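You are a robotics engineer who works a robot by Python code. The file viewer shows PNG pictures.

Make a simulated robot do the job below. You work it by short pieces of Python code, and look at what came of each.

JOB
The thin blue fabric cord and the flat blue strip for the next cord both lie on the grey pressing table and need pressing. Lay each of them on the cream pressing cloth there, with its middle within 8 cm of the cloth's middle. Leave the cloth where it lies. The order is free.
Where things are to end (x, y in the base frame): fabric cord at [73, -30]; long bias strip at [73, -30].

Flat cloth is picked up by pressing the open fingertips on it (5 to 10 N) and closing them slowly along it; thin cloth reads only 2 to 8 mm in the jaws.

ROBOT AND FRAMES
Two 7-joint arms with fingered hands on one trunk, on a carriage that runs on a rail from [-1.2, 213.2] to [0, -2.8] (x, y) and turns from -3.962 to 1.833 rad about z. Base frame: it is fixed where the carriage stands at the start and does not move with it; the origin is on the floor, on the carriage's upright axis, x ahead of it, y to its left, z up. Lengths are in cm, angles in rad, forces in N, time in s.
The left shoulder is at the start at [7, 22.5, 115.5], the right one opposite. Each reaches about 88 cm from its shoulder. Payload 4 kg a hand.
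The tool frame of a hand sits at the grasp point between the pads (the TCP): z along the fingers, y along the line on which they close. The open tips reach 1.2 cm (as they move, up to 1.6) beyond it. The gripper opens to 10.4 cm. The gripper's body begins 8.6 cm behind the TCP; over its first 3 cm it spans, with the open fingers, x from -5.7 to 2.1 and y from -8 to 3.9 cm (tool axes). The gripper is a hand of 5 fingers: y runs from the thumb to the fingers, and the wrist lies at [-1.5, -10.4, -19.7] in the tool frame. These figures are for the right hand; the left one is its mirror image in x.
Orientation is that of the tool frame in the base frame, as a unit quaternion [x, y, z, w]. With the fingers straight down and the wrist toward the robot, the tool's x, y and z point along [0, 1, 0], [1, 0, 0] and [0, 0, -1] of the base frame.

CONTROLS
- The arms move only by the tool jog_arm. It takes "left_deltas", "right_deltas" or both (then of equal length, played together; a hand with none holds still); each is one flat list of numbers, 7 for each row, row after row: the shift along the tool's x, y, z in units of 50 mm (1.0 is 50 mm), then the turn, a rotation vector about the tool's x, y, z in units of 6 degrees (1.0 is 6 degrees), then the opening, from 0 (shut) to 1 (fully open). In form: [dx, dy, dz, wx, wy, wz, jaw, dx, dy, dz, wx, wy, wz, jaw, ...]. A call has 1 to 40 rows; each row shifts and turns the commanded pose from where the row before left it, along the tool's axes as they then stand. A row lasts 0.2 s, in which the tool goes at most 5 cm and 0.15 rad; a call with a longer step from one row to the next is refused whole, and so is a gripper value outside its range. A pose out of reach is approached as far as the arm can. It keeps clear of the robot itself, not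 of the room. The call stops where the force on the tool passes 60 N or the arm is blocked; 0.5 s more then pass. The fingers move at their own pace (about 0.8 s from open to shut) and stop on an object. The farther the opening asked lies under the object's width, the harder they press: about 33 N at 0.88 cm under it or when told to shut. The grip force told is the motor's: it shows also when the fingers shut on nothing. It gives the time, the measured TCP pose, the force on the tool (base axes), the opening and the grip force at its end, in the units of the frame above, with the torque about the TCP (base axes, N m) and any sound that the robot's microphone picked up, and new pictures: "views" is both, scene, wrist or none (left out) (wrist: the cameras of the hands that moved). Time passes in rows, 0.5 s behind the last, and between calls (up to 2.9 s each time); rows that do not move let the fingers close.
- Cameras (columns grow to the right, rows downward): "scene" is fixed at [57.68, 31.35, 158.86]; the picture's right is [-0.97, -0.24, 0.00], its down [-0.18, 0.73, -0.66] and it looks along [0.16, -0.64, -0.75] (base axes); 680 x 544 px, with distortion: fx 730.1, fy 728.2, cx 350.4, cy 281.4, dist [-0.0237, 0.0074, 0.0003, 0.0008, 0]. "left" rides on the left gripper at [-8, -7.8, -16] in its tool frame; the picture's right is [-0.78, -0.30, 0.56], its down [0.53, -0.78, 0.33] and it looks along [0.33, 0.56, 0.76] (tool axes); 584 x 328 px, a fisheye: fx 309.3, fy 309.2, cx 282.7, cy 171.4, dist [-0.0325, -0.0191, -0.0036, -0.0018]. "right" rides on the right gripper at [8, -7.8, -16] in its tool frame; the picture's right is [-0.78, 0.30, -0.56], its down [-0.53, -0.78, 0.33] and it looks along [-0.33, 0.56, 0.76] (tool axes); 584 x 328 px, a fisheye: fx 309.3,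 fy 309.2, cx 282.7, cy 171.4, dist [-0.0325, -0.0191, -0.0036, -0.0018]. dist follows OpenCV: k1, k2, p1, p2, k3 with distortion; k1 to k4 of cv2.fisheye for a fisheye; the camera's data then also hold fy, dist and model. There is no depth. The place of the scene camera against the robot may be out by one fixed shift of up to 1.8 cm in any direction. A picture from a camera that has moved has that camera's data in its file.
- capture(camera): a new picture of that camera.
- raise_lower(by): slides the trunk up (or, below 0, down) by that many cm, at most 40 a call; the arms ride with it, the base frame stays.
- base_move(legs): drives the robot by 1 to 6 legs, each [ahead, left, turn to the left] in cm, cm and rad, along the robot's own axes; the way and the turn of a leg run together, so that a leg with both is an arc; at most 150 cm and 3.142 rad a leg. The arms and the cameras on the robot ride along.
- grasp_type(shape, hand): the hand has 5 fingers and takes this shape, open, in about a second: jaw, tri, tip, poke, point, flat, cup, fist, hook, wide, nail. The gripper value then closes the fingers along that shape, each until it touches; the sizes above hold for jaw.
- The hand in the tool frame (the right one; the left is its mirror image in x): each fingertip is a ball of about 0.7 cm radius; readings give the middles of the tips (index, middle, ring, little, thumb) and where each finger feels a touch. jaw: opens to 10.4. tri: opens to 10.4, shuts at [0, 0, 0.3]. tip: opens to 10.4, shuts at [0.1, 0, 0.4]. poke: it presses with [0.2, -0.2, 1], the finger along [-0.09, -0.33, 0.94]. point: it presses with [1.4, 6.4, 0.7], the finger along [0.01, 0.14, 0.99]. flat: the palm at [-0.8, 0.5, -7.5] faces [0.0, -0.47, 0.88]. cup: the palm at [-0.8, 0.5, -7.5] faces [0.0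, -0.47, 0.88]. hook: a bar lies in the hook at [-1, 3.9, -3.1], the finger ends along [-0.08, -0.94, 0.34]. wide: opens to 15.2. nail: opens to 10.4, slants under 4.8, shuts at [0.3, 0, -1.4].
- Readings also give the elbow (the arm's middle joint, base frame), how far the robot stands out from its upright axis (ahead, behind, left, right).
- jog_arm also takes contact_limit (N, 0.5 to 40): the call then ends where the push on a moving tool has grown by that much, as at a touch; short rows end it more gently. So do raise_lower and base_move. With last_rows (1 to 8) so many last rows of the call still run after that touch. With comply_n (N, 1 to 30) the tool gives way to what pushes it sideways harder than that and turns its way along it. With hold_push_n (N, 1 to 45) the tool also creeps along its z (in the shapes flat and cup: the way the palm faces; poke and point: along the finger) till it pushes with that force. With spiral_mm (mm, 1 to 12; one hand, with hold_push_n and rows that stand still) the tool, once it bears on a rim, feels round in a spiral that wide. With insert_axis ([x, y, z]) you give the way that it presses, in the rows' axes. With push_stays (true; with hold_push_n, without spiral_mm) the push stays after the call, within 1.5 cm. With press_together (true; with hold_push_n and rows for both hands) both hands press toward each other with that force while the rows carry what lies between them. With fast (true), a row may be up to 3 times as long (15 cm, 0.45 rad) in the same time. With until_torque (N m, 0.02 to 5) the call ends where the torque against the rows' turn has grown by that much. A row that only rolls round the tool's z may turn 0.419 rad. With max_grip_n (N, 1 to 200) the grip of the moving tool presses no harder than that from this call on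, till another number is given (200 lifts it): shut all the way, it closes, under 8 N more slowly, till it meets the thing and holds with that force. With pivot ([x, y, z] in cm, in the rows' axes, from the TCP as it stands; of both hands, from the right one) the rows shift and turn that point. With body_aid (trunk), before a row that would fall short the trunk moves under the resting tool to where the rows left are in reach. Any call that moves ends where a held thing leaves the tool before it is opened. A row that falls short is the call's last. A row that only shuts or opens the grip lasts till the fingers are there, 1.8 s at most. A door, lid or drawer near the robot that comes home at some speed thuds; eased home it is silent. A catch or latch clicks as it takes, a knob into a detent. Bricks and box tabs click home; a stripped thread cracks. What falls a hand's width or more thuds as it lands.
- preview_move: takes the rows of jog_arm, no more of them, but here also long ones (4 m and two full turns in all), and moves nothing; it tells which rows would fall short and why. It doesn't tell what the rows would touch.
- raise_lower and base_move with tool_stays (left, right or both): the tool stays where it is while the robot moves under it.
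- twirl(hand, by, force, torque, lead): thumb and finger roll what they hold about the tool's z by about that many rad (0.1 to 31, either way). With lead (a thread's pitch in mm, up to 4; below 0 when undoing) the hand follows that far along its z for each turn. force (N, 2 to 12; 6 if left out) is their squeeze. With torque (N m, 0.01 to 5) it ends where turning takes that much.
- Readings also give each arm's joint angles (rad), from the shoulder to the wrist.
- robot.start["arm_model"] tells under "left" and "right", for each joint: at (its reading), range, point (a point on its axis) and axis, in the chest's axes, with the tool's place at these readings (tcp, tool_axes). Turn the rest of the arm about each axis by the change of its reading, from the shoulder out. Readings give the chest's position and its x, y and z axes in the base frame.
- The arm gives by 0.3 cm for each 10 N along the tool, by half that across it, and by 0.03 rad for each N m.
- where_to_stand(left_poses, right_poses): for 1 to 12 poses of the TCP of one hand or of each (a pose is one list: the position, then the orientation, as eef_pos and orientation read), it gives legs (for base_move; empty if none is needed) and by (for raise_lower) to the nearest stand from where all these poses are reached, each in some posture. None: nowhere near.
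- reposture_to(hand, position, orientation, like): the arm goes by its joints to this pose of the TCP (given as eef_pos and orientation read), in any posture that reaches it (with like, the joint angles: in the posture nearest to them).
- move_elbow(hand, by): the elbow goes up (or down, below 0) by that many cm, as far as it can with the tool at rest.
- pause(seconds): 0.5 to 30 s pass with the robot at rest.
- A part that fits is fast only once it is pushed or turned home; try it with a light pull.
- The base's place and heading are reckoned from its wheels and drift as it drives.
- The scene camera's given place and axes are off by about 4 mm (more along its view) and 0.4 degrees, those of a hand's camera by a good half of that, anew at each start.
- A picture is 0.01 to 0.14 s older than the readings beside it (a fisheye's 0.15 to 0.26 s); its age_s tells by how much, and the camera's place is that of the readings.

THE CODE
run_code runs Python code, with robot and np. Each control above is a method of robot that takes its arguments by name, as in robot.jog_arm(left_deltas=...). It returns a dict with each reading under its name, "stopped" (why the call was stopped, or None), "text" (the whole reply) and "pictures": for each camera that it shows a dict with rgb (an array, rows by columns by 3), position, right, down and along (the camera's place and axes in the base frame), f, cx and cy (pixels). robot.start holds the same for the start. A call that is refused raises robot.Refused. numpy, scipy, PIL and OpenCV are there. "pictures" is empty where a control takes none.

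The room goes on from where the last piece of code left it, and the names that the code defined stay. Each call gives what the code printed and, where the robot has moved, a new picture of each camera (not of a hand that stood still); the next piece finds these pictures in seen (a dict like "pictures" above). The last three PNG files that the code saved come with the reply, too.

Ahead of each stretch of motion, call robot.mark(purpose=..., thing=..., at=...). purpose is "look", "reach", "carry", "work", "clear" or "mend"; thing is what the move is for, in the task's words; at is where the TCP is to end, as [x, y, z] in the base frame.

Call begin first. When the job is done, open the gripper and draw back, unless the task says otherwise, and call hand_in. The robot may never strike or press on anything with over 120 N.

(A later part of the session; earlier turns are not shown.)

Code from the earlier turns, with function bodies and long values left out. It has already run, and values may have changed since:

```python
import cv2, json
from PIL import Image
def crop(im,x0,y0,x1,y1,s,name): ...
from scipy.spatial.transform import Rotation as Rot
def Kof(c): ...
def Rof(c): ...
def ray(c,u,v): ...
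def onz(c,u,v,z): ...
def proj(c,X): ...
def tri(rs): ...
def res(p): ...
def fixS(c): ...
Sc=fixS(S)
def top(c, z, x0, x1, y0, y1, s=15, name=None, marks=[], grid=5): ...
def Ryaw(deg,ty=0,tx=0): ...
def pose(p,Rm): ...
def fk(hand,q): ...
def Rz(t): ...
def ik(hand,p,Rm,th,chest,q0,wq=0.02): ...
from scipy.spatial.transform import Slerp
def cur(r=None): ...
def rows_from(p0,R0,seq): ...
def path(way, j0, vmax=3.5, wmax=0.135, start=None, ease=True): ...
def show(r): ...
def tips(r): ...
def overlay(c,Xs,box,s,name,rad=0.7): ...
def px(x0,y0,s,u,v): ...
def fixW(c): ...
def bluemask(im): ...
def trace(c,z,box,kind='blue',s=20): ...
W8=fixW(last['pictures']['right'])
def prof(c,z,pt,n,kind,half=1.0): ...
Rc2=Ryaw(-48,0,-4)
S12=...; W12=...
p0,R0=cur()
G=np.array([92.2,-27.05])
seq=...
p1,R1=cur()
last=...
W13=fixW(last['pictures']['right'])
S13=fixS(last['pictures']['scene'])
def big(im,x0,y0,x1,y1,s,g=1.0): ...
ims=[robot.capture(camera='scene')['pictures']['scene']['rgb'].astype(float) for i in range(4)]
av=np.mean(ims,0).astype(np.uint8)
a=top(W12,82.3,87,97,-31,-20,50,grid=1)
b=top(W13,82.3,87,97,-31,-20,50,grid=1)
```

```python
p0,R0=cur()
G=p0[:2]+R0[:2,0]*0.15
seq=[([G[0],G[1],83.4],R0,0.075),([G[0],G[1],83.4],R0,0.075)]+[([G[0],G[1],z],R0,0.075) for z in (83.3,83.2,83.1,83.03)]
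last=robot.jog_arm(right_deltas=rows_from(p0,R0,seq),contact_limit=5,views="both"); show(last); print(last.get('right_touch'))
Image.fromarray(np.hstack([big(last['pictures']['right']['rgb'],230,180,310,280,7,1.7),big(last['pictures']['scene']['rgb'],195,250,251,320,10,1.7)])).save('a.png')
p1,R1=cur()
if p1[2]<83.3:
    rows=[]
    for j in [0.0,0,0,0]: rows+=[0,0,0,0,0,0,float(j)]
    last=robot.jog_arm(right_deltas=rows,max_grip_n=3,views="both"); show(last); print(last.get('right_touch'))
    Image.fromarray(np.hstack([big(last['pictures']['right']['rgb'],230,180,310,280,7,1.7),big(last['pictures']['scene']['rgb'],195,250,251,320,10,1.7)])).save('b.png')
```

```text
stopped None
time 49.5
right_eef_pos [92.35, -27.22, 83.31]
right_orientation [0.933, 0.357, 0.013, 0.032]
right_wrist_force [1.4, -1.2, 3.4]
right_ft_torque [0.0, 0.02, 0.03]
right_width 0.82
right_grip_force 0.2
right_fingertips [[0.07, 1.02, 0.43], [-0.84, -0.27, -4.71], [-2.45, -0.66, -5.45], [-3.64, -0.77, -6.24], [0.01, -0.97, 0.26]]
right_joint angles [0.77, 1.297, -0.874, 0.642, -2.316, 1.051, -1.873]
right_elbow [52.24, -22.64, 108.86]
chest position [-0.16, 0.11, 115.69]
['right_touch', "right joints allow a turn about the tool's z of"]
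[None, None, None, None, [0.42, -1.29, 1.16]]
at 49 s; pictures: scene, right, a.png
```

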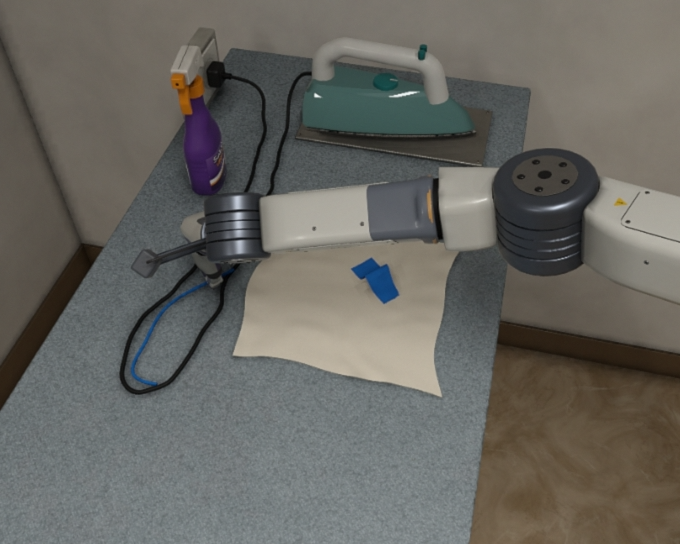

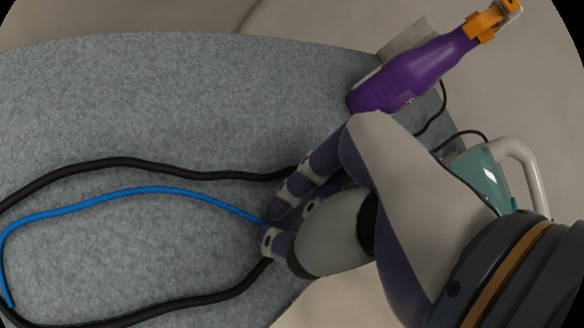

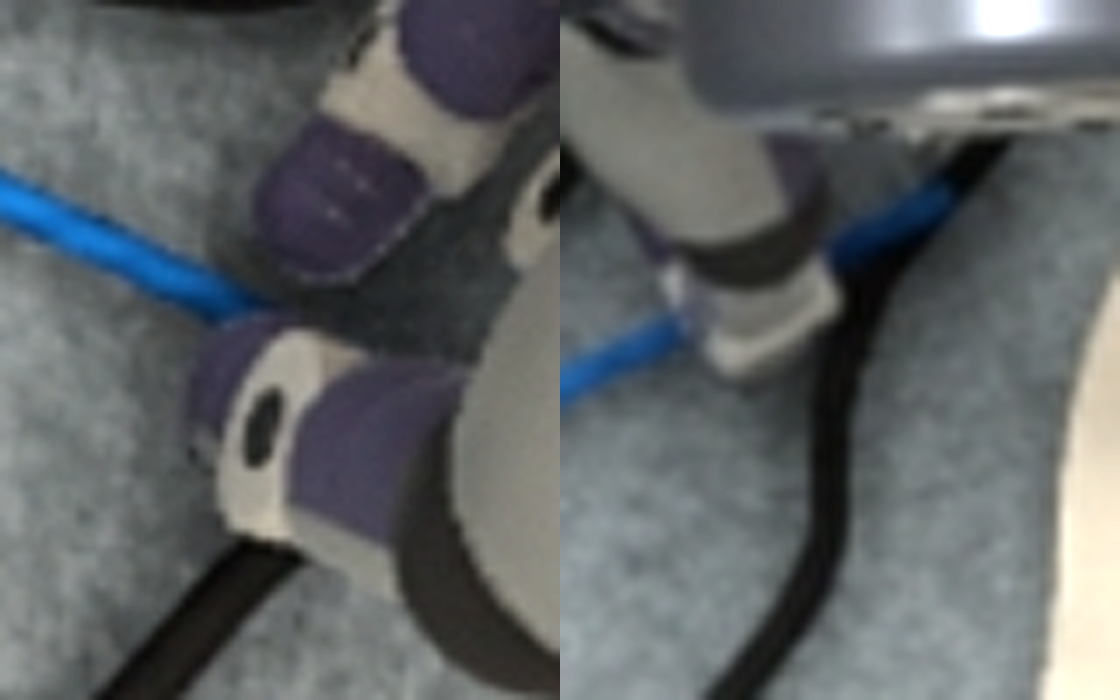

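```python
rows=[0,0,0,0.5,0,0,0.075]
for j in [0.0,0,0,0]: rows+=[0,0,0,0,0,0,float(j)]
last=robot.jog_arm(right_deltas=rows,max_grip_n=2.5,views="both"); show(last); print(last.get('right_touch'),last.get('right_mean force'))
Image.fromarray(np.hstack([big(last['pictures']['right']['rgb'],230,180,310,280,7,1.7),big(last['pictures']['scene']['rgb'],195,250,251,320,10,1.7)])).save('b.png')
```

```text
stopped None
time 51.1
right_eef_pos [92.34, -26.91, 83.19]
right_orientation [0.934, 0.357, 0.005, 0.006]
right_wrist_force [-1.6, 0.3, 4.4]
right_ft_torque [0.07, 0.02, -0.03]
right_width 0.0
right_grip_force 2.1
right_fingertips [[0.2, 0.32, 0.4], [-0.86, -0.28, -5.22], [-2.51, -0.64, -6.01], [-3.62, -0.81, -6.58], [-0.09, -0.62, 0.42]]
right_joint angles [0.817, 1.269, -0.853, 0.565, -2.281, 1.058, -1.967]
right_elbow [52.6, -21.82, 108.82]
chest position [-0.15, -0.07, 115.64]
['left_mean force', 'right_mean force', 'right_touch', "right joints allow a turn about the tool's z of"]
[None, None, None, None, [0.23, -0.68, 0.84]] [-1.11, 1.2, 5.14]
at 51 s; pictures: scene, right, b.png
```

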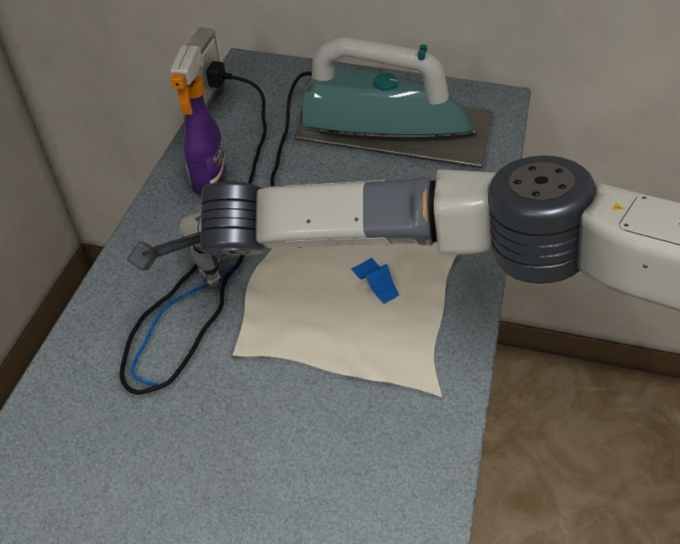

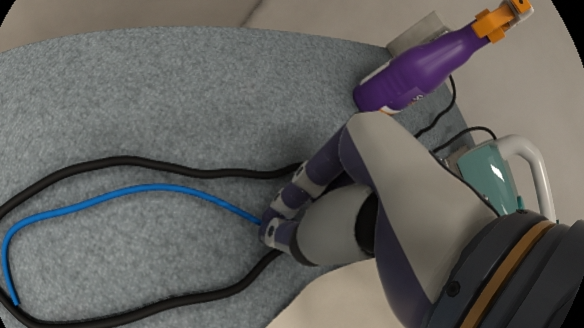

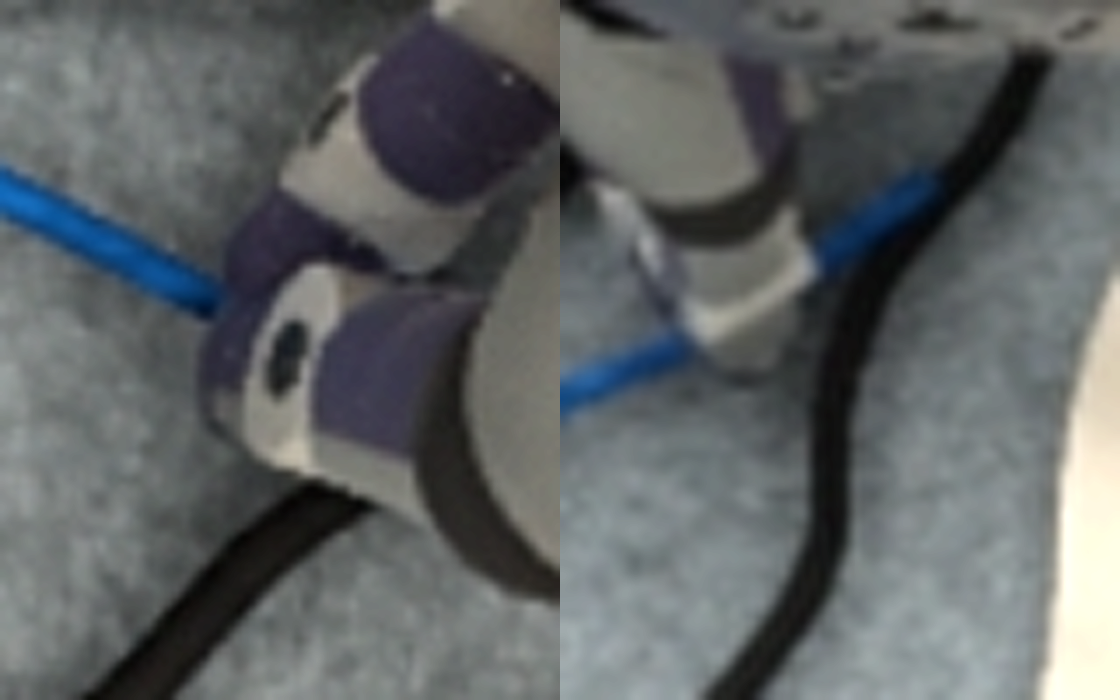

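```python
p0,R0=cur()
robot.mark(purpose="mend",thing="fabric cord",at=[92.5,-26.6,85.4])
seq=[(p0+[0,0,0.3],R0,0),(p0+[0,0,0.7],R0,0),(p0+[0,0.05,1.2],R0,0),(p0+[0.1,0.15,1.8],R0,0),(p0+[0.2,0.3,2.4],R0,0)]
last=robot.jog_arm(right_deltas=rows_from(p0,R0,seq),views="both"); show(last); print(last.get('right_touch'))
Image.fromarray(np.hstack([big(last['pictures']['right']['rgb'],230,180,310,280,7,1.7),big(last['pictures']['scene']['rgb'],185,240,255,340,7,1.7)])).save('b.png')
```

```text
stopped None
time 52.6
right_eef_pos [92.56, -26.7, 85.35]
right_orientation [0.934, 0.357, 0.003, 0.008]
right_wrist_force [-0.5, 0.5, -0.1]
right_ft_torque [-0.02, 0.02, 0.01]
right_width 0.0
right_grip_force 2.3
right_fingertips [[0.2, 0.32, 0.4], [-0.86, -0.28, -5.22], [-2.51, -0.64, -6.01], [-3.62, -0.81, -6.58], [-0.06, -0.54, 0.33]]
right_joint angles [0.852, 1.293, -0.853, 0.604, -2.299, 1.107, -1.97]
right_elbow [52.52, -22.32, 109.47]
chest position [0.0, 0.05, 115.55]
["right joints allow a turn about the tool's z of"]
None
at 53 s; pictures: scene, right, b.png
```

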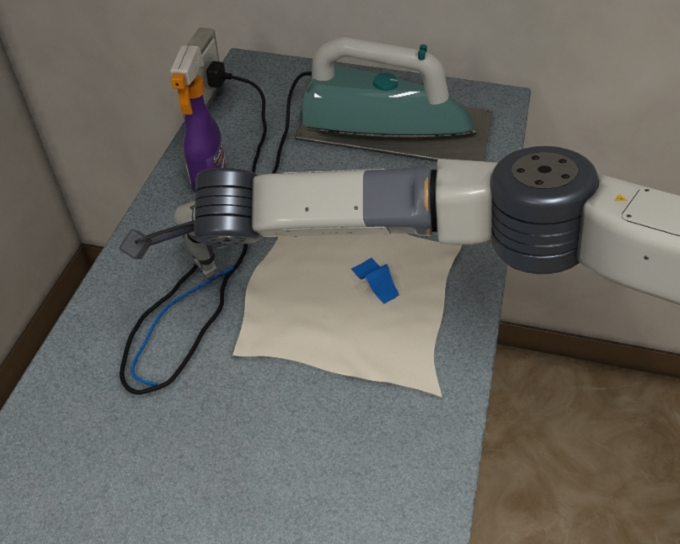

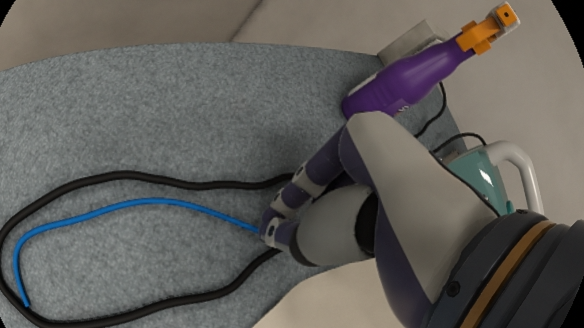

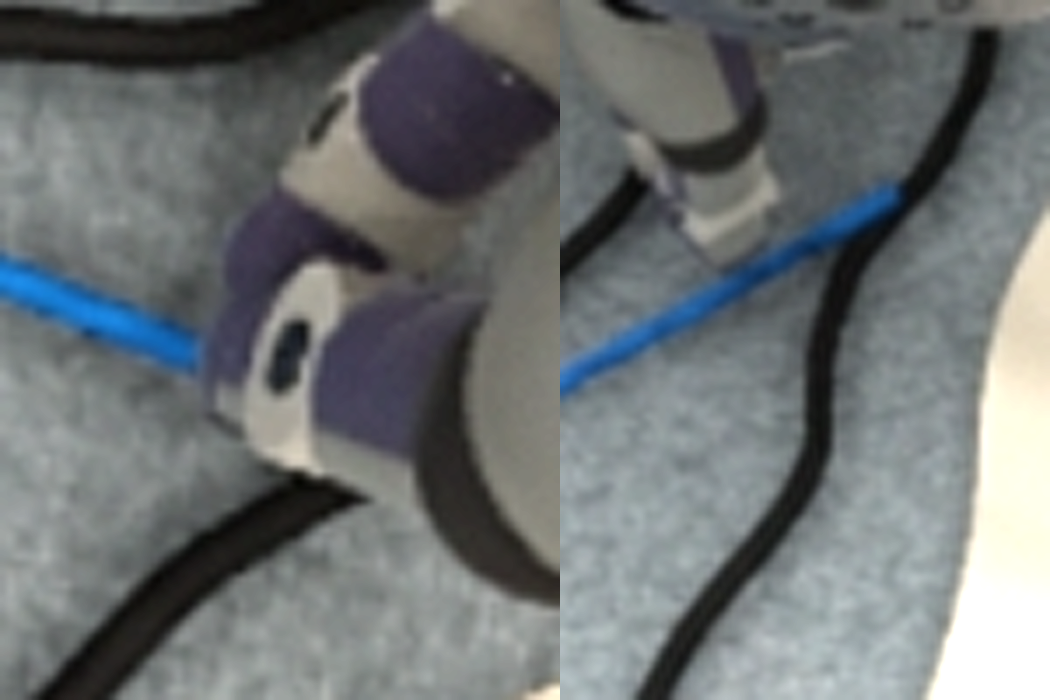

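```python
ims=[robot.capture(camera='scene')['pictures']['scene'] for i in range(6)]
S14=fixS(ims[0]); S14['rgb']=np.mean([i['rgb'].astype(float) for i in ims],0).astype(np.uint8)
Image.fromarray(big(S14['rgb'],212,252,250,290,24,1.8)).save('a.png')
a=top(S14,82.75,86,95,-33,-24,60,grid=1); b=top(S14,82.3,86,95,-33,-24,60,grid=1)
Image.fromarray(np.clip(np.hstack([a,b])*1.7,0,255).astype(np.uint8)).save('b.png')
```

```text
at 53 s; pictures: a.png, b.png
```

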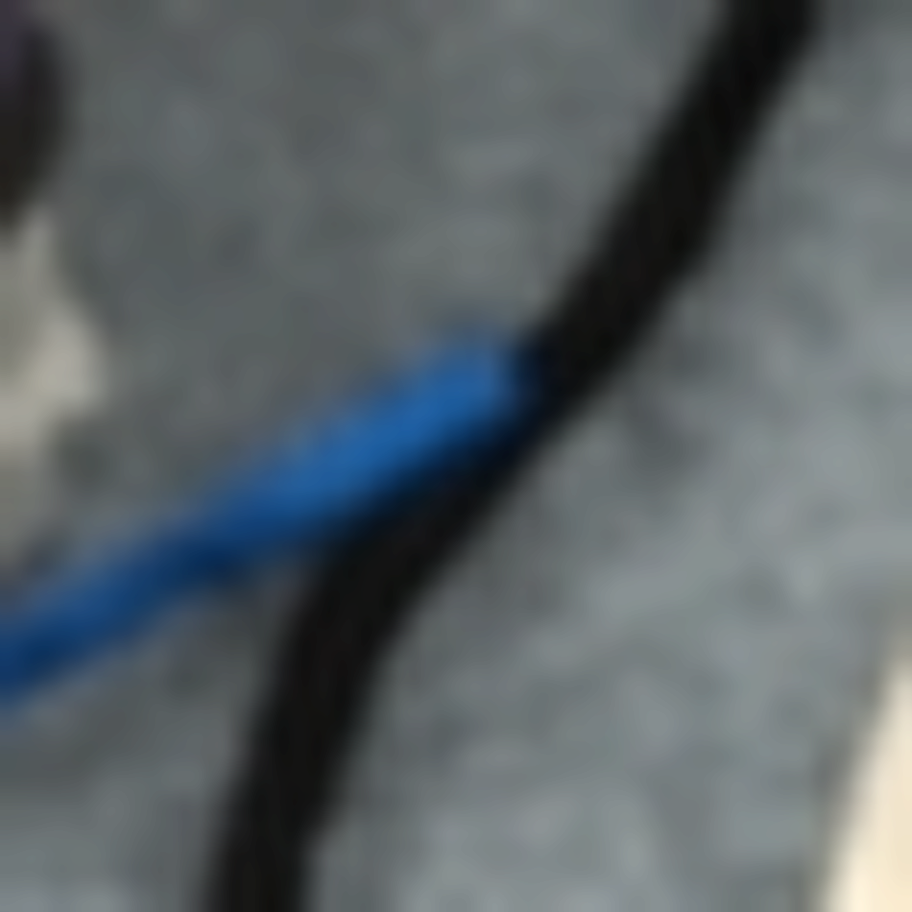

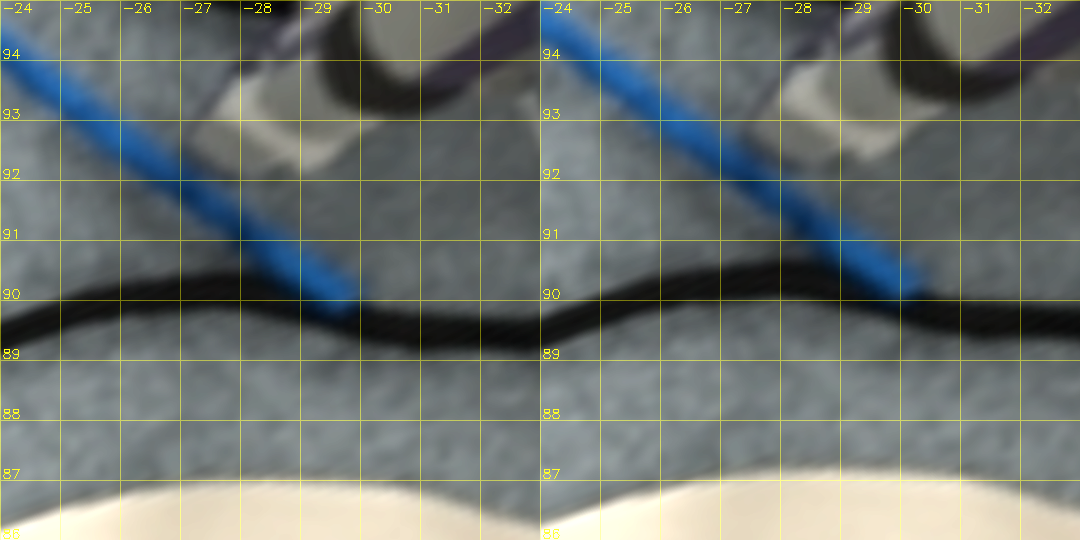

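```python
p0,R0=cur()
Rc3=Ryaw(-39,0,-1); sl=Slerp([0,1],Rot.from_matrix([R0,Rc3]))
G=np.array([90.9,-29.05])
seq=[([92.35,-27.0,85.4],sl(0.15).as_matrix(),0.12),([91.8,-27.8,85.4],sl(0.45).as_matrix(),0.24),([91.2,-28.6,85.2],sl(0.8).as_matrix(),0.24),([G[0],G[1],84.8],Rc3,0.24),([G[0],G[1],84.35],Rc3,0.24),([G[0],G[1],84.1],Rc3,0.24)]
rows=rows_from(p0,R0,seq); pv=robot.preview_move(right_deltas=rows)['text']; print(pv)
if 'every row is in reach' in pv:
    robot.mark(purpose="mend",thing="fabric cord",at=[G[0],G[1],83.3])
    last=robot.jog_arm(right_deltas=rows,views="both"); show(last); print(last.get('right_touch'))
    W15=fixW(last['pictures']['right']); S15=fixS(last['pictures']['scene'])
    Image.fromarray(big(W15['rgb'],220,170,330,290,8,1.8)).save('a.png')
    Image.fromarray(big(S15['rgb'],195,240,265,310,12,1.8)).save('b.png')
    a=top(W15,82.7,86,95,-33,-24,60,grid=1); b=top(S14,82.7,86,95,-33,-24,60,grid=1)
    Image.fromarray(np.clip(np.hstack([a,b])*1.7,0,255).astype(np.uint8)).save('c.png')
    print(tips(last).round(2))
```

```text
every row is in reach
right fingertips at the last pose, as now bent (base frame): [[91.2, -29.2, 83.7], [90.0, -29.6, 89.3], [88.7, -30.7, 90.1], [87.9, -31.4, 90.6], [90.4, -28.9, 83.8]]
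stopped None
time 54.2
right_eef_pos [90.97, -29.11, 84.04]
right_orientation [0.903, 0.43, 0.004, 0.008]
right_wrist_force [-0.3, -0.5, -0.1]
right_ft_torque [0.01, 0.01, 0.0]
right_width 2.43
right_grip_force 0.0
right_fingertips [[0.04, 1.9, 0.38], [-0.73, -0.25, -4.68], [-2.47, -0.73, -5.66], [-3.52, -0.8, -6.12], [0.09, -1.94, 0.24]]
right_joint angles [0.607, 1.447, -0.878, 0.777, -2.063, 0.93, -2.019]
right_elbow [50.55, -26.38, 111.72]
chest position [0.0, 0.05, 115.55]
["right joints allow a turn about the tool's z of"]
None
[[ 92.48 -30.28  83.69]
 [ 90.25 -29.47  88.71]
 [ 88.77 -30.51  89.69]
 [ 88.04 -31.27  90.14]
 [ 89.52 -27.82  83.77]]
at 54 s; pictures: scene, right, a.png, b.png, c.png
```

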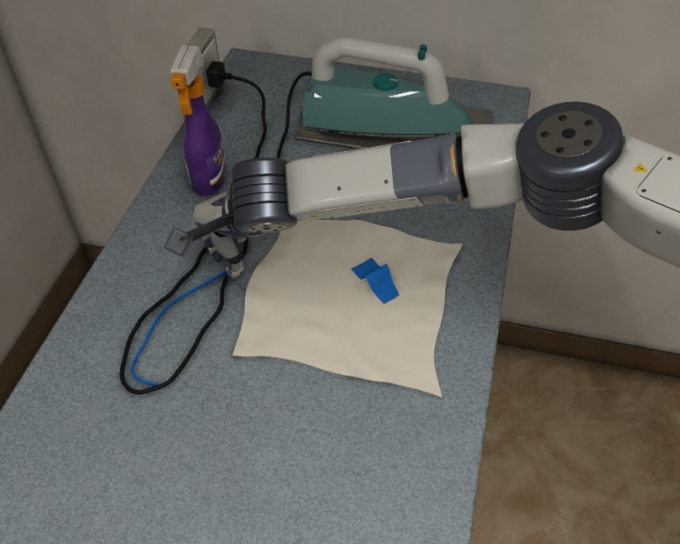

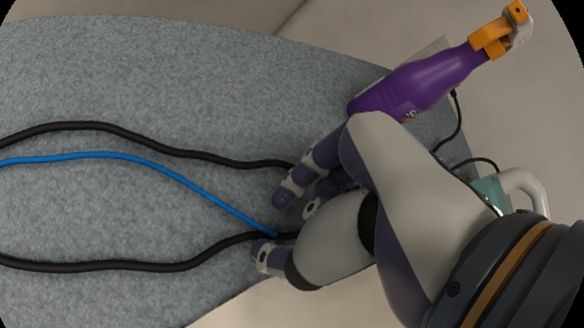

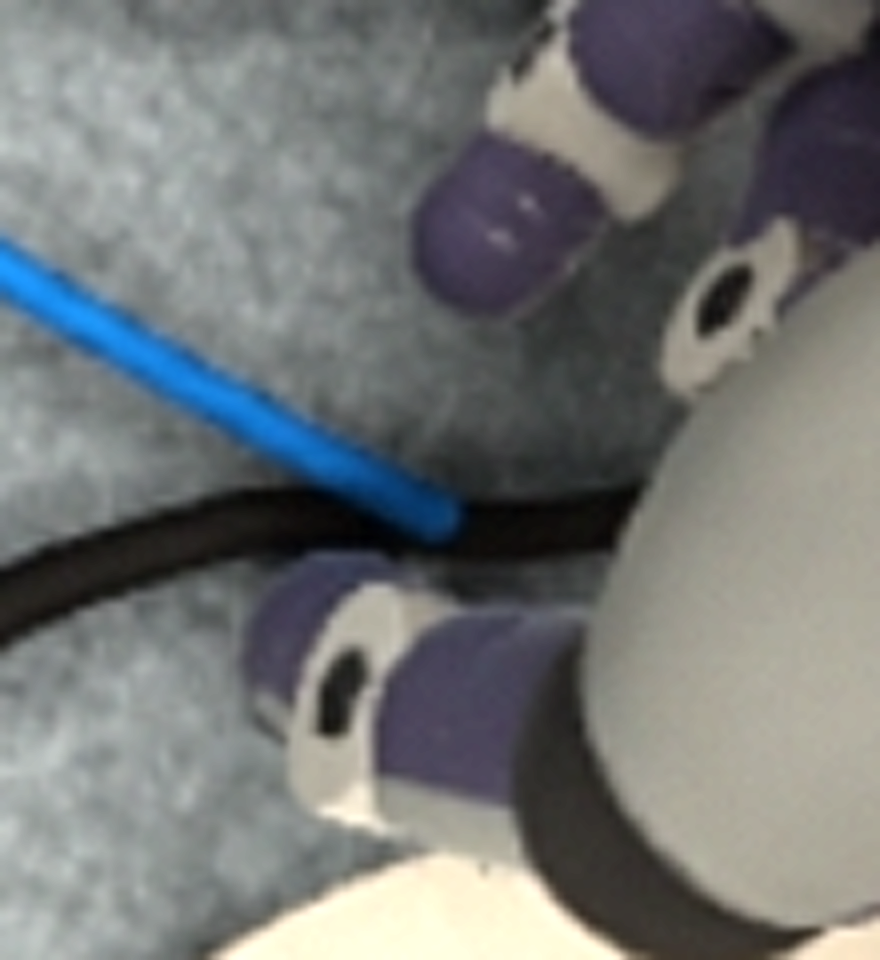

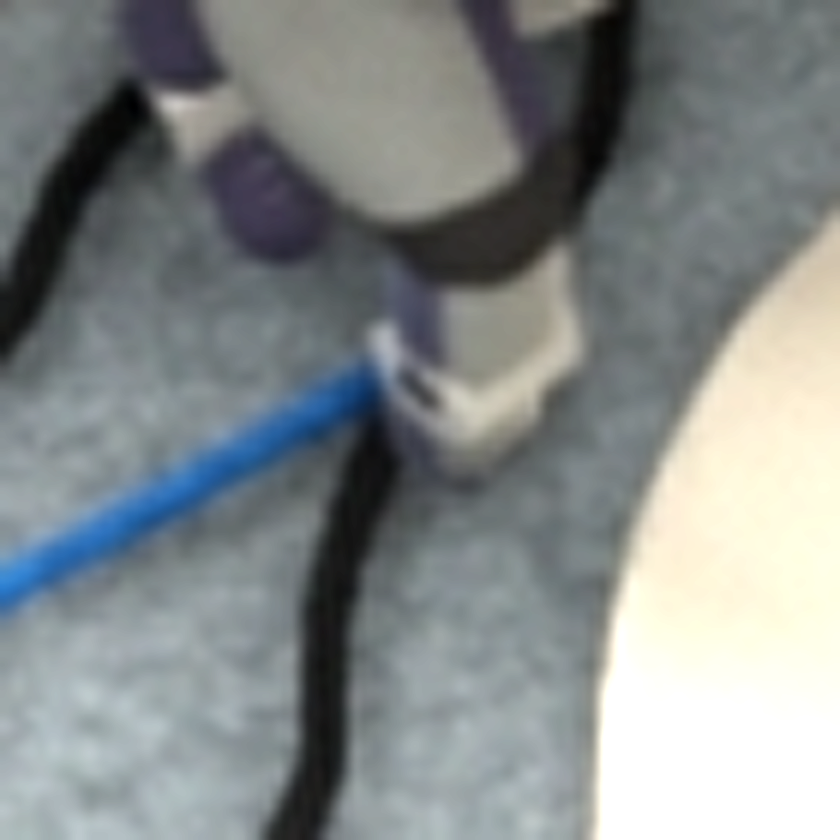

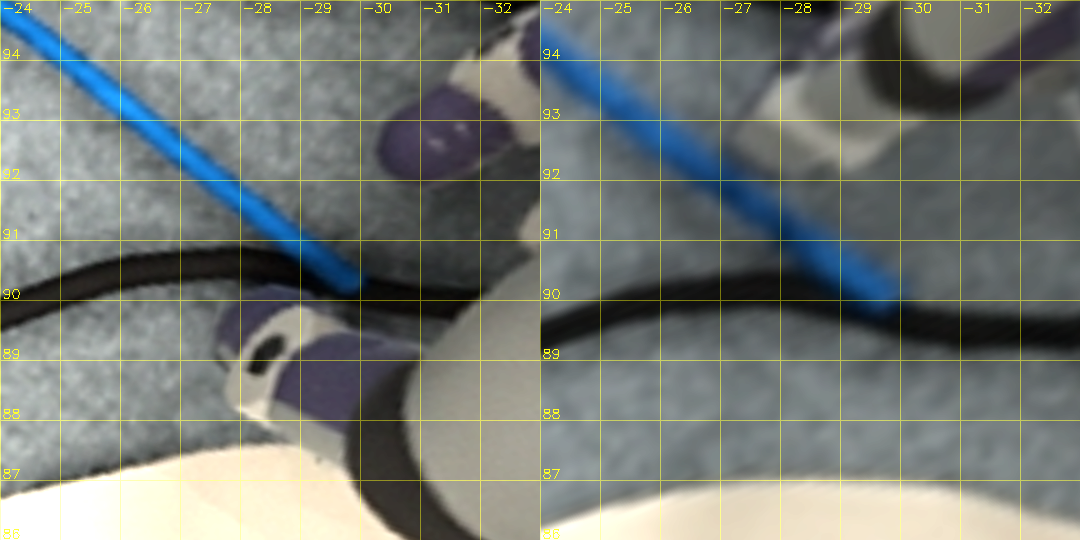

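```python
p0,R0=cur()
G=np.array([91.0,-29.05])
seq=[([G[0],G[1],z],R0,0.24) for z in (83.8,83.55,83.38,83.28)]
robot.mark(purpose="mend",thing="fabric cord",at=[G[0],G[1],83.28])
last=robot.jog_arm(right_deltas=rows_from(p0,R0,seq),contact_limit=4,views="wrist"); show(last); print(last.get('right_touch'))
Image.fromarray(big(last['pictures']['right']['rgb'],220,170,330,290,8,1.8)).save('a.png')
p1,R1=cur()
if p1[2]<83.42 and last['right_wrist_force'][2]<3:
    rows=[]
    for j in [0.18,0.12,0.06,0.0,0,0]: rows+=[0,0,0,0,0,0,float(j)]
    last=robot.jog_arm(right_deltas=rows,max_grip_n=3,views="both"); show(last); print(last.get('right_touch'),last.get('right_mean force'))
    Image.fromarray(big(last['pictures']['right']['rgb'],220,170,330,290,8,1.8)).save('b.png')
    Image.fromarray(big(last['pictures']['scene']['rgb'],195,240,265,310,12,1.8)).save('c.png')
```

```text
stopped None
time 55.6
right_eef_pos [90.74, -29.07, 83.43]
right_orientation [0.903, 0.43, 0.003, 0.01]
right_wrist_force [0.7, -0.2, -0.8]
right_ft_torque [0.0, 0.04, -0.04]
right_width 2.43
right_grip_force 0.2
right_fingertips [[0.04, 1.9, 0.38], [-0.73, -0.25, -4.68], [-2.47, -0.73, -5.66], [-3.52, -0.8, -6.12], [0.09, -1.94, 0.24]]
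right_joint angles [0.602, 1.435, -0.881, 0.764, -2.065, 0.92, -2.016]
right_elbow [50.75, -26.33, 111.37]
chest position [0.0, 0.06, 115.55]
["right joints allow a turn about the tool's z of"]
None
at 56 s; pictures: scene, right, a.png
```

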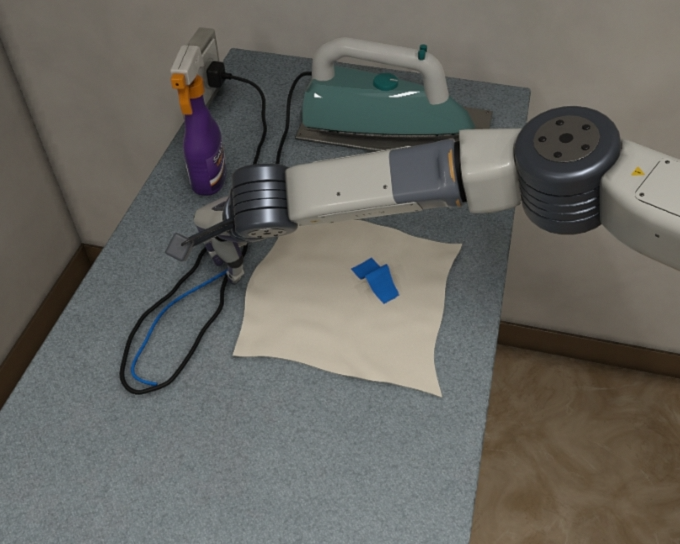

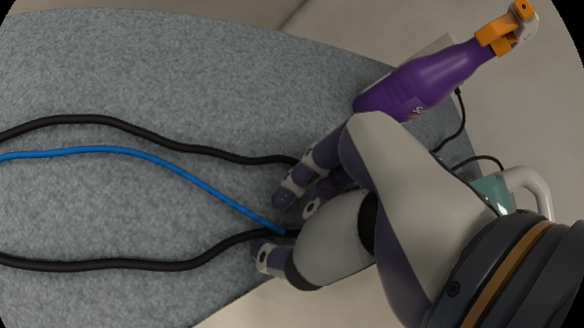

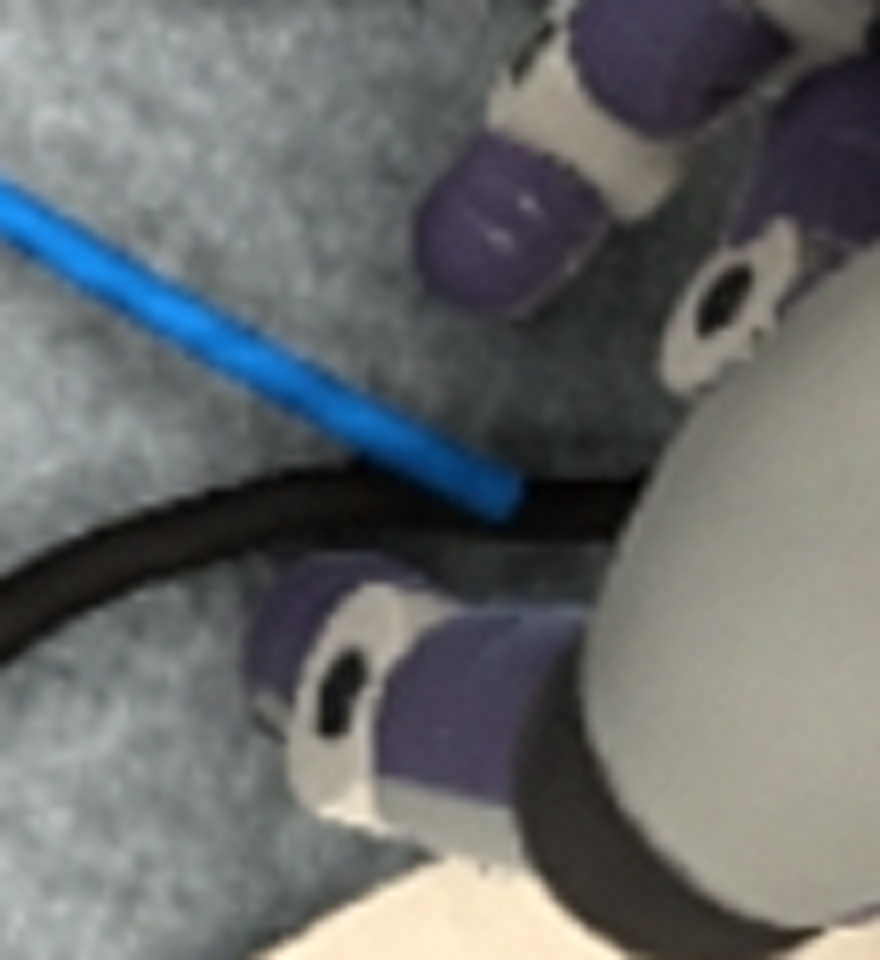

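```python
rows=[0.015,0.01,0.026,0,0,0,0.18]
for j in [0.12,0.06,0.0,0,0]: rows+=[0,0,0,0,0,0,float(j)]
last=robot.jog_arm(right_deltas=rows,max_grip_n=3,views="both"); show(last); print(last.get('right_touch'),last.get('right_mean force'))
Image.fromarray(big(last['pictures']['right']['rgb'],220,170,330,290,8,1.8)).save('b.png')
Image.fromarray(big(last['pictures']['scene']['rgb'],195,240,265,310,12,1.8)).save('c.png')
```

```text
stopped None
time 59.2
right_eef_pos [90.99, -29.06, 83.35]
right_orientation [0.902, 0.431, 0.005, 0.009]
right_wrist_force [0.0, 1.4, 3.4]
right_ft_torque [0.0, 0.03, 0.01]
right_width 0.0
right_grip_force 3.0
right_fingertips [[0.07, 0.59, 0.48], [-0.97, -0.42, -4.98], [-2.5, -0.69, -5.82], [-3.56, -0.75, -6.44], [0.05, -0.88, 0.39]]
right_joint angles [0.609, 1.428, -0.878, 0.754, -2.068, 0.918, -2.023]
right_elbow [50.92, -26.21, 111.08]
chest position [-0.03, 0.14, 115.64]
['left_mean force', 'right_mean force', "right joints allow a turn about the tool's z of"]
None [-0.09, 0.38, 1.84]
at 59 s; pictures: scene, right, b.png, c.png
```

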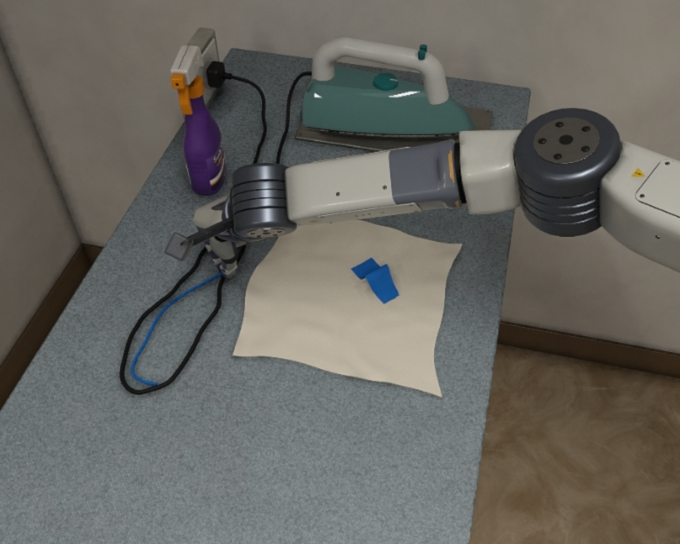

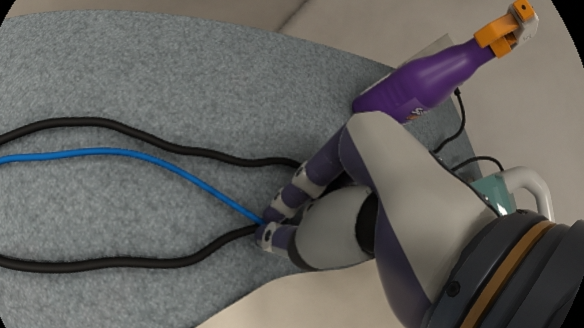

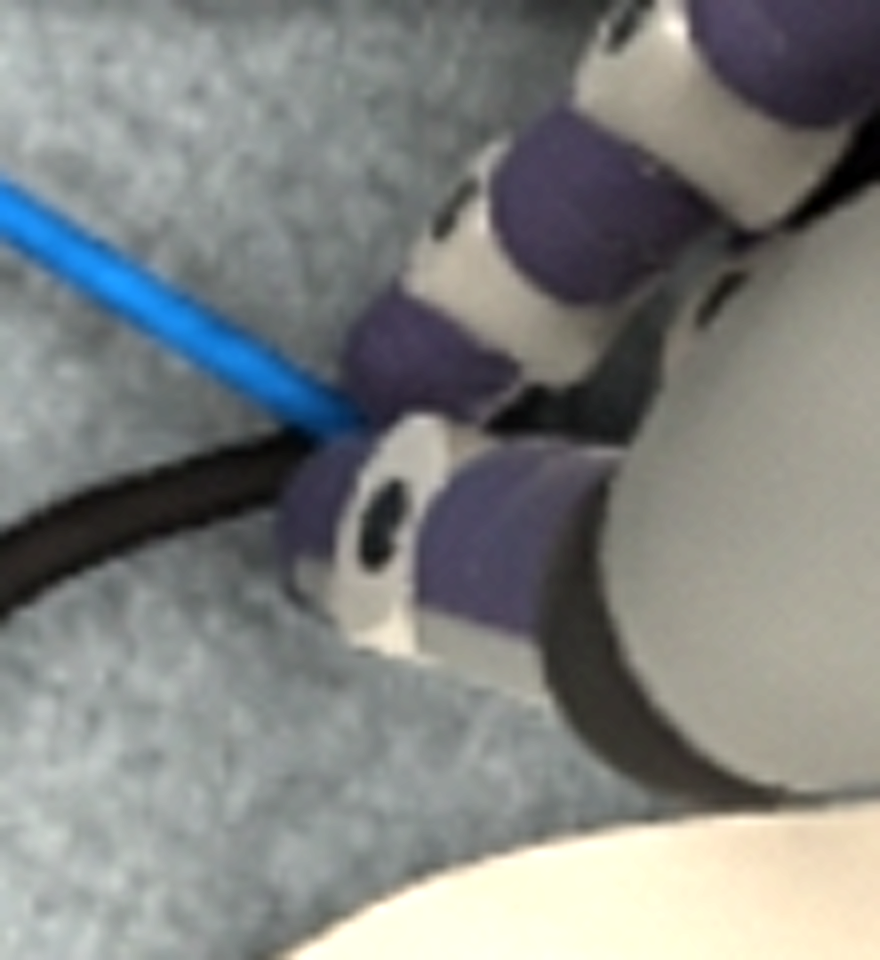

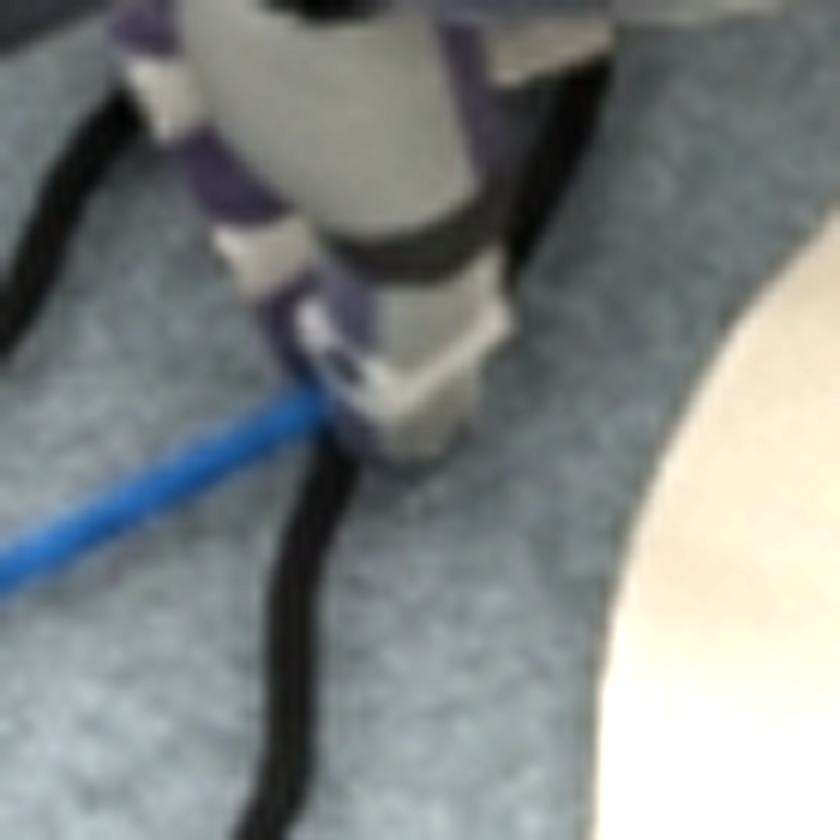

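```python
p0,R0=cur()
robot.mark(purpose="carry",thing="fabric cord",at=[80,-38,84])
seq=[(p0+[0,0,0.3],R0,0),(p0+[0,0,0.7],R0,0),(p0+[0.05,0.05,1.3],R0,0),(p0+[0.1,0.15,2.0],R0,0),(p0+[0.2,0.3,2.7],R0,0),(p0+[0.25,0.45,3.2],R0,0)]
last=robot.jog_arm(right_deltas=rows_from(p0,R0,seq),views="both"); show(last); print(last.get('right_touch'))
Image.fromarray(big(last['pictures']['right']['rgb'],220,170,330,290,8,1.8)).save('b.png')
Image.fromarray(big(last['pictures']['scene']['rgb'],175,220,275,320,9,1.8)).save('c.png')
```

```text
stopped None
time 61.0
right_eef_pos [91.27, -28.55, 86.53]
right_orientation [0.903, 0.43, 0.004, 0.008]
right_wrist_force [-0.4, 0.1, 1.1]
right_ft_torque [-0.01, 0.02, 0.03]
right_width 0.0
right_grip_force 3.1
right_fingertips [[0.07, 0.59, 0.48], [-0.84, -0.43, -5.31], [-2.49, -0.51, -6.03], [-3.63, -0.76, -6.56], [0.05, -0.88, 0.39]]
right_joint angles [0.661, 1.456, -0.852, 0.791, -2.096, 0.991, -2.046]
right_elbow [50.68, -26.49, 112.35]
chest position [0.0, 0.01, 115.55]
["right joints allow a turn about the tool's z of"]
None
at 61 s; pictures: scene, right, b.png, c.png
```

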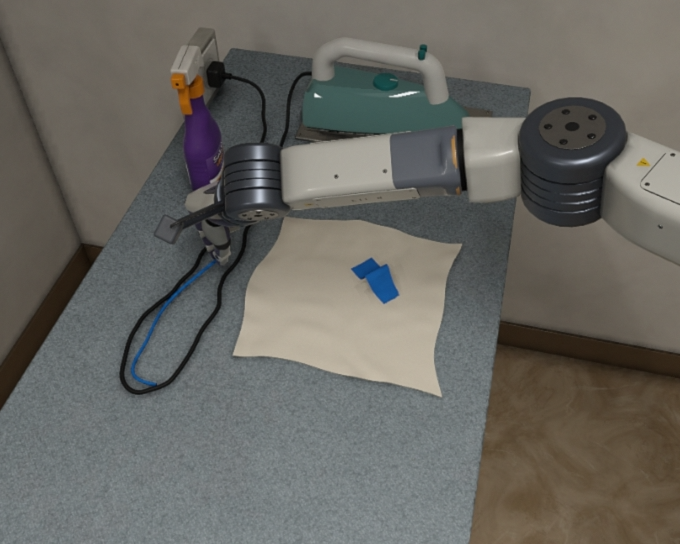

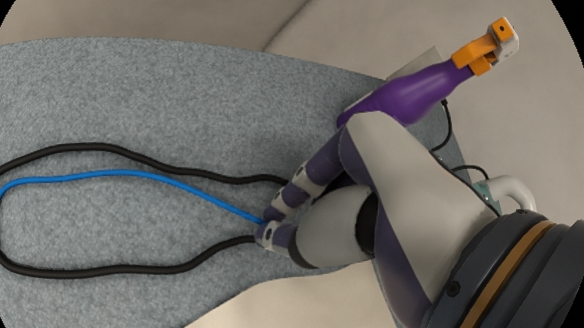

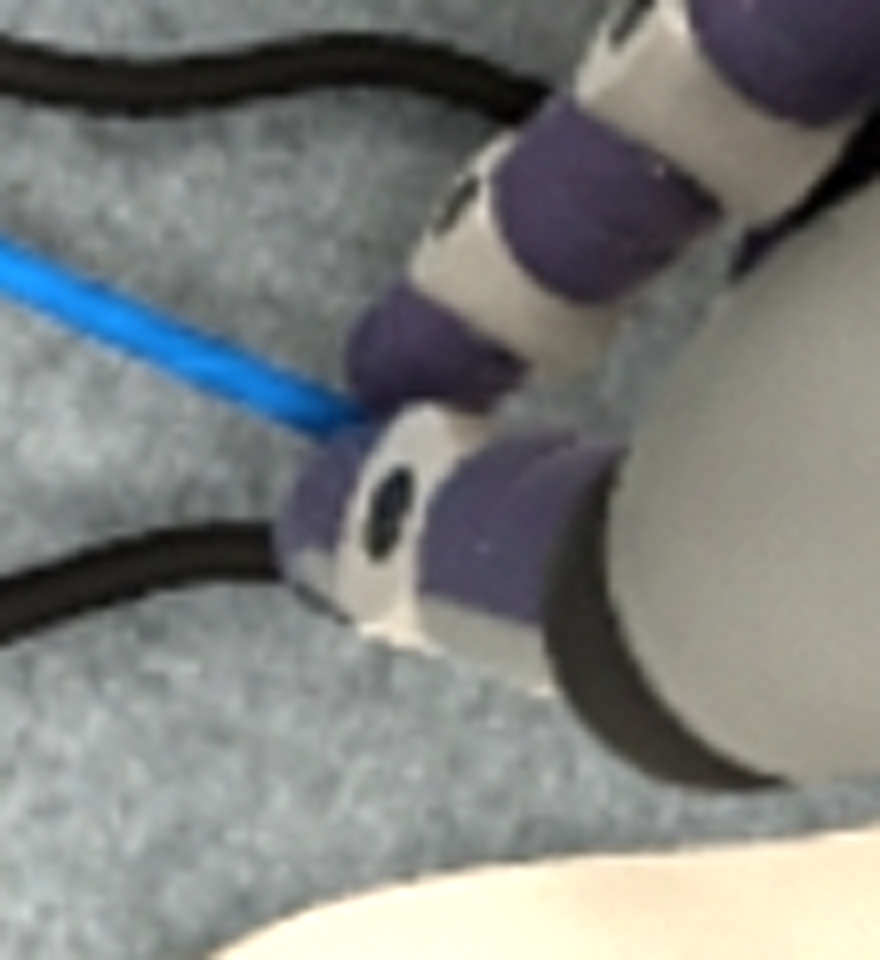

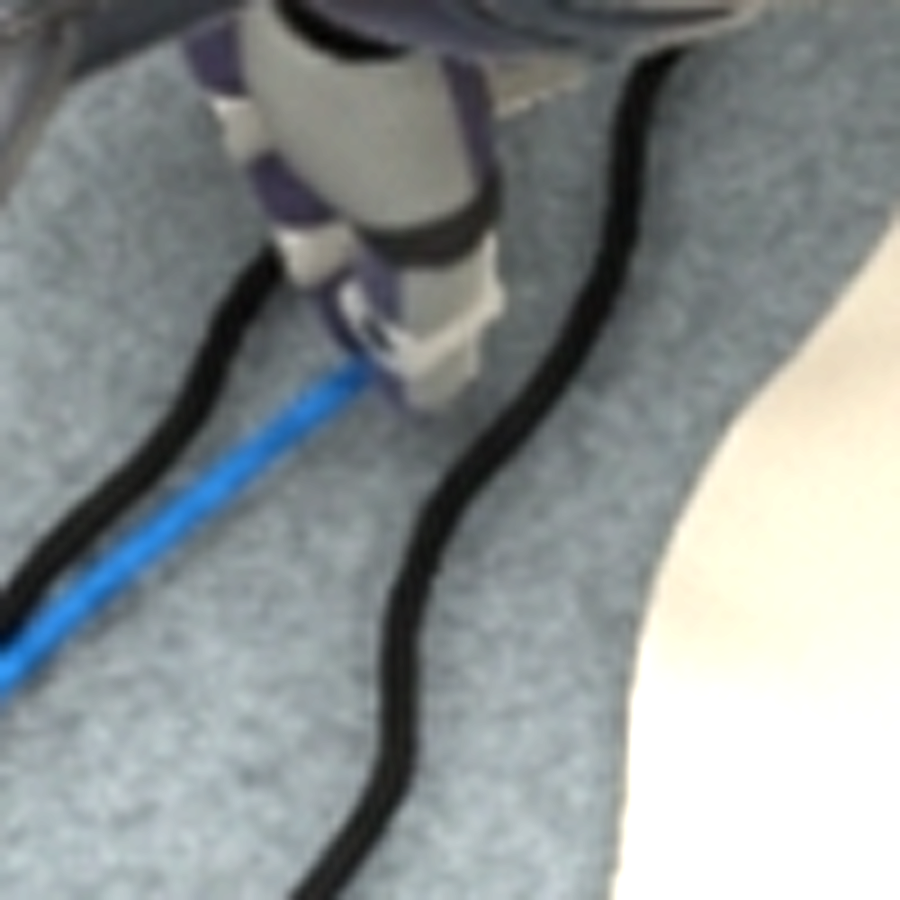

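```python
S16=fixS(last['pictures']['scene'])
top(S16,82.4,55,102,-48,-4,20,'a.png',[(73,-30,8),(66.6,-19.7),(82.6,-37.9)]);
way=[([92.2,-25.5,93],Ryaw(-37),0),([92.0,-19.5,103],Ryaw(-28),0),([88.5,-17.5,109],Ryaw(-18),0),([78,-19.5,109.8],Ryaw(-4),0),([69.0,-22.0,109.5],Ryaw(8),0)]
rows=path(way,0,vmax=2.4,wmax=0.09)
print(len(rows)//7); print(robot.preview_move(right_deltas=rows)['text'])
r2=path([([69,-22,104],Ryaw(12),0),([75,-29,93],Ryaw(20),0),([82.6,-37.9,84],Ryaw(25),0)],0,vmax=4.5,start=(np.array(way[-1][0]),way[-1][1]),ease=False)
r1=path(way,0,vmax=4.5)
print(len(r1+r2)//7, robot.preview_move(right_deltas=r1+r2)['text'])
q=np.array(last['right_joint angles'])
for p,Rm,_ in way+[([69,-22,104],Ryaw(12),0),([75,-29,93],Ryaw(20),0),([82.6,-37.9,84],Ryaw(25),0)]:
    q,e,el=ik('right',p,Rm,0.888,np.array([0,0,115.6]),q); print(p,q.round(2),round(e,2),el.round(0))
```

```text
22
every row is in reach
right fingertips at the last pose, as now bent (base frame): [[69.6, -22.0, 108.9], [68.7, -23.1, 114.7], [68.7, -24.7, 115.4], [68.8, -25.8, 116.0], [68.1, -22.3, 109.0]]
21 right hand would fall short: row 17, 18, 19, 20, 21 (row 17: joint 7 at its end (1 is at the shoulder); short by 2.6 cm and 0.035 rad; another posture of the arm reaches the last pose; with body_aid the robot looks for a place from which the rows are in reach)
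right fingertips at the last pose, as now bent (base frame): [[83.1, -37.6, 83.4], [82.6, -39.0, 89.2], [83.1, -40.5, 89.9], [83.5, -41.6, 90.5], [81.8, -38.4, 83.5]]
[92.2, -25.5, 93] [ 0.87  1.43 -0.78  0.81 -2.22  1.18 -2.17] 0.0 [ 51. -26. 113.]
[92.0, -19.5, 103] [ 1.15  1.39 -0.71  0.91 -2.37  1.41 -2.36] 0.0 [ 52. -24. 114.]
[88.5, -17.5, 109] [ 1.19  1.48 -0.67  1.11 -2.28  1.52 -2.47] 0.0 [ 51. -26. 115.]
[78, -19.5, 109.8] [ 1.31  1.9  -0.99  1.59 -1.87  1.39 -2.48] 0.0 [ 42. -36. 119.]
[69.0, -22.0, 109.5] [ 1.46  2.18 -1.11  1.86 -1.68  1.32 -2.68] 0.0 [ 33. -41. 119.]
[69, -22, 104] [ 1.5   2.22 -1.3   1.9  -1.7   1.16 -2.74] 0.0 [ 32. -41. 117.]
[75, -29, 93] [ 1.21  2.15 -1.56  1.66 -1.57  0.61 -2.95] 3.46 [ 35. -40. 122.]
[82.6, -37.9, 84] [ 1.03  1.94 -1.79  1.35 -1.57  0.19 -2.95] 9.93 [ 41. -36. 120.]
at 61 s; pictures: scene, a.png
```

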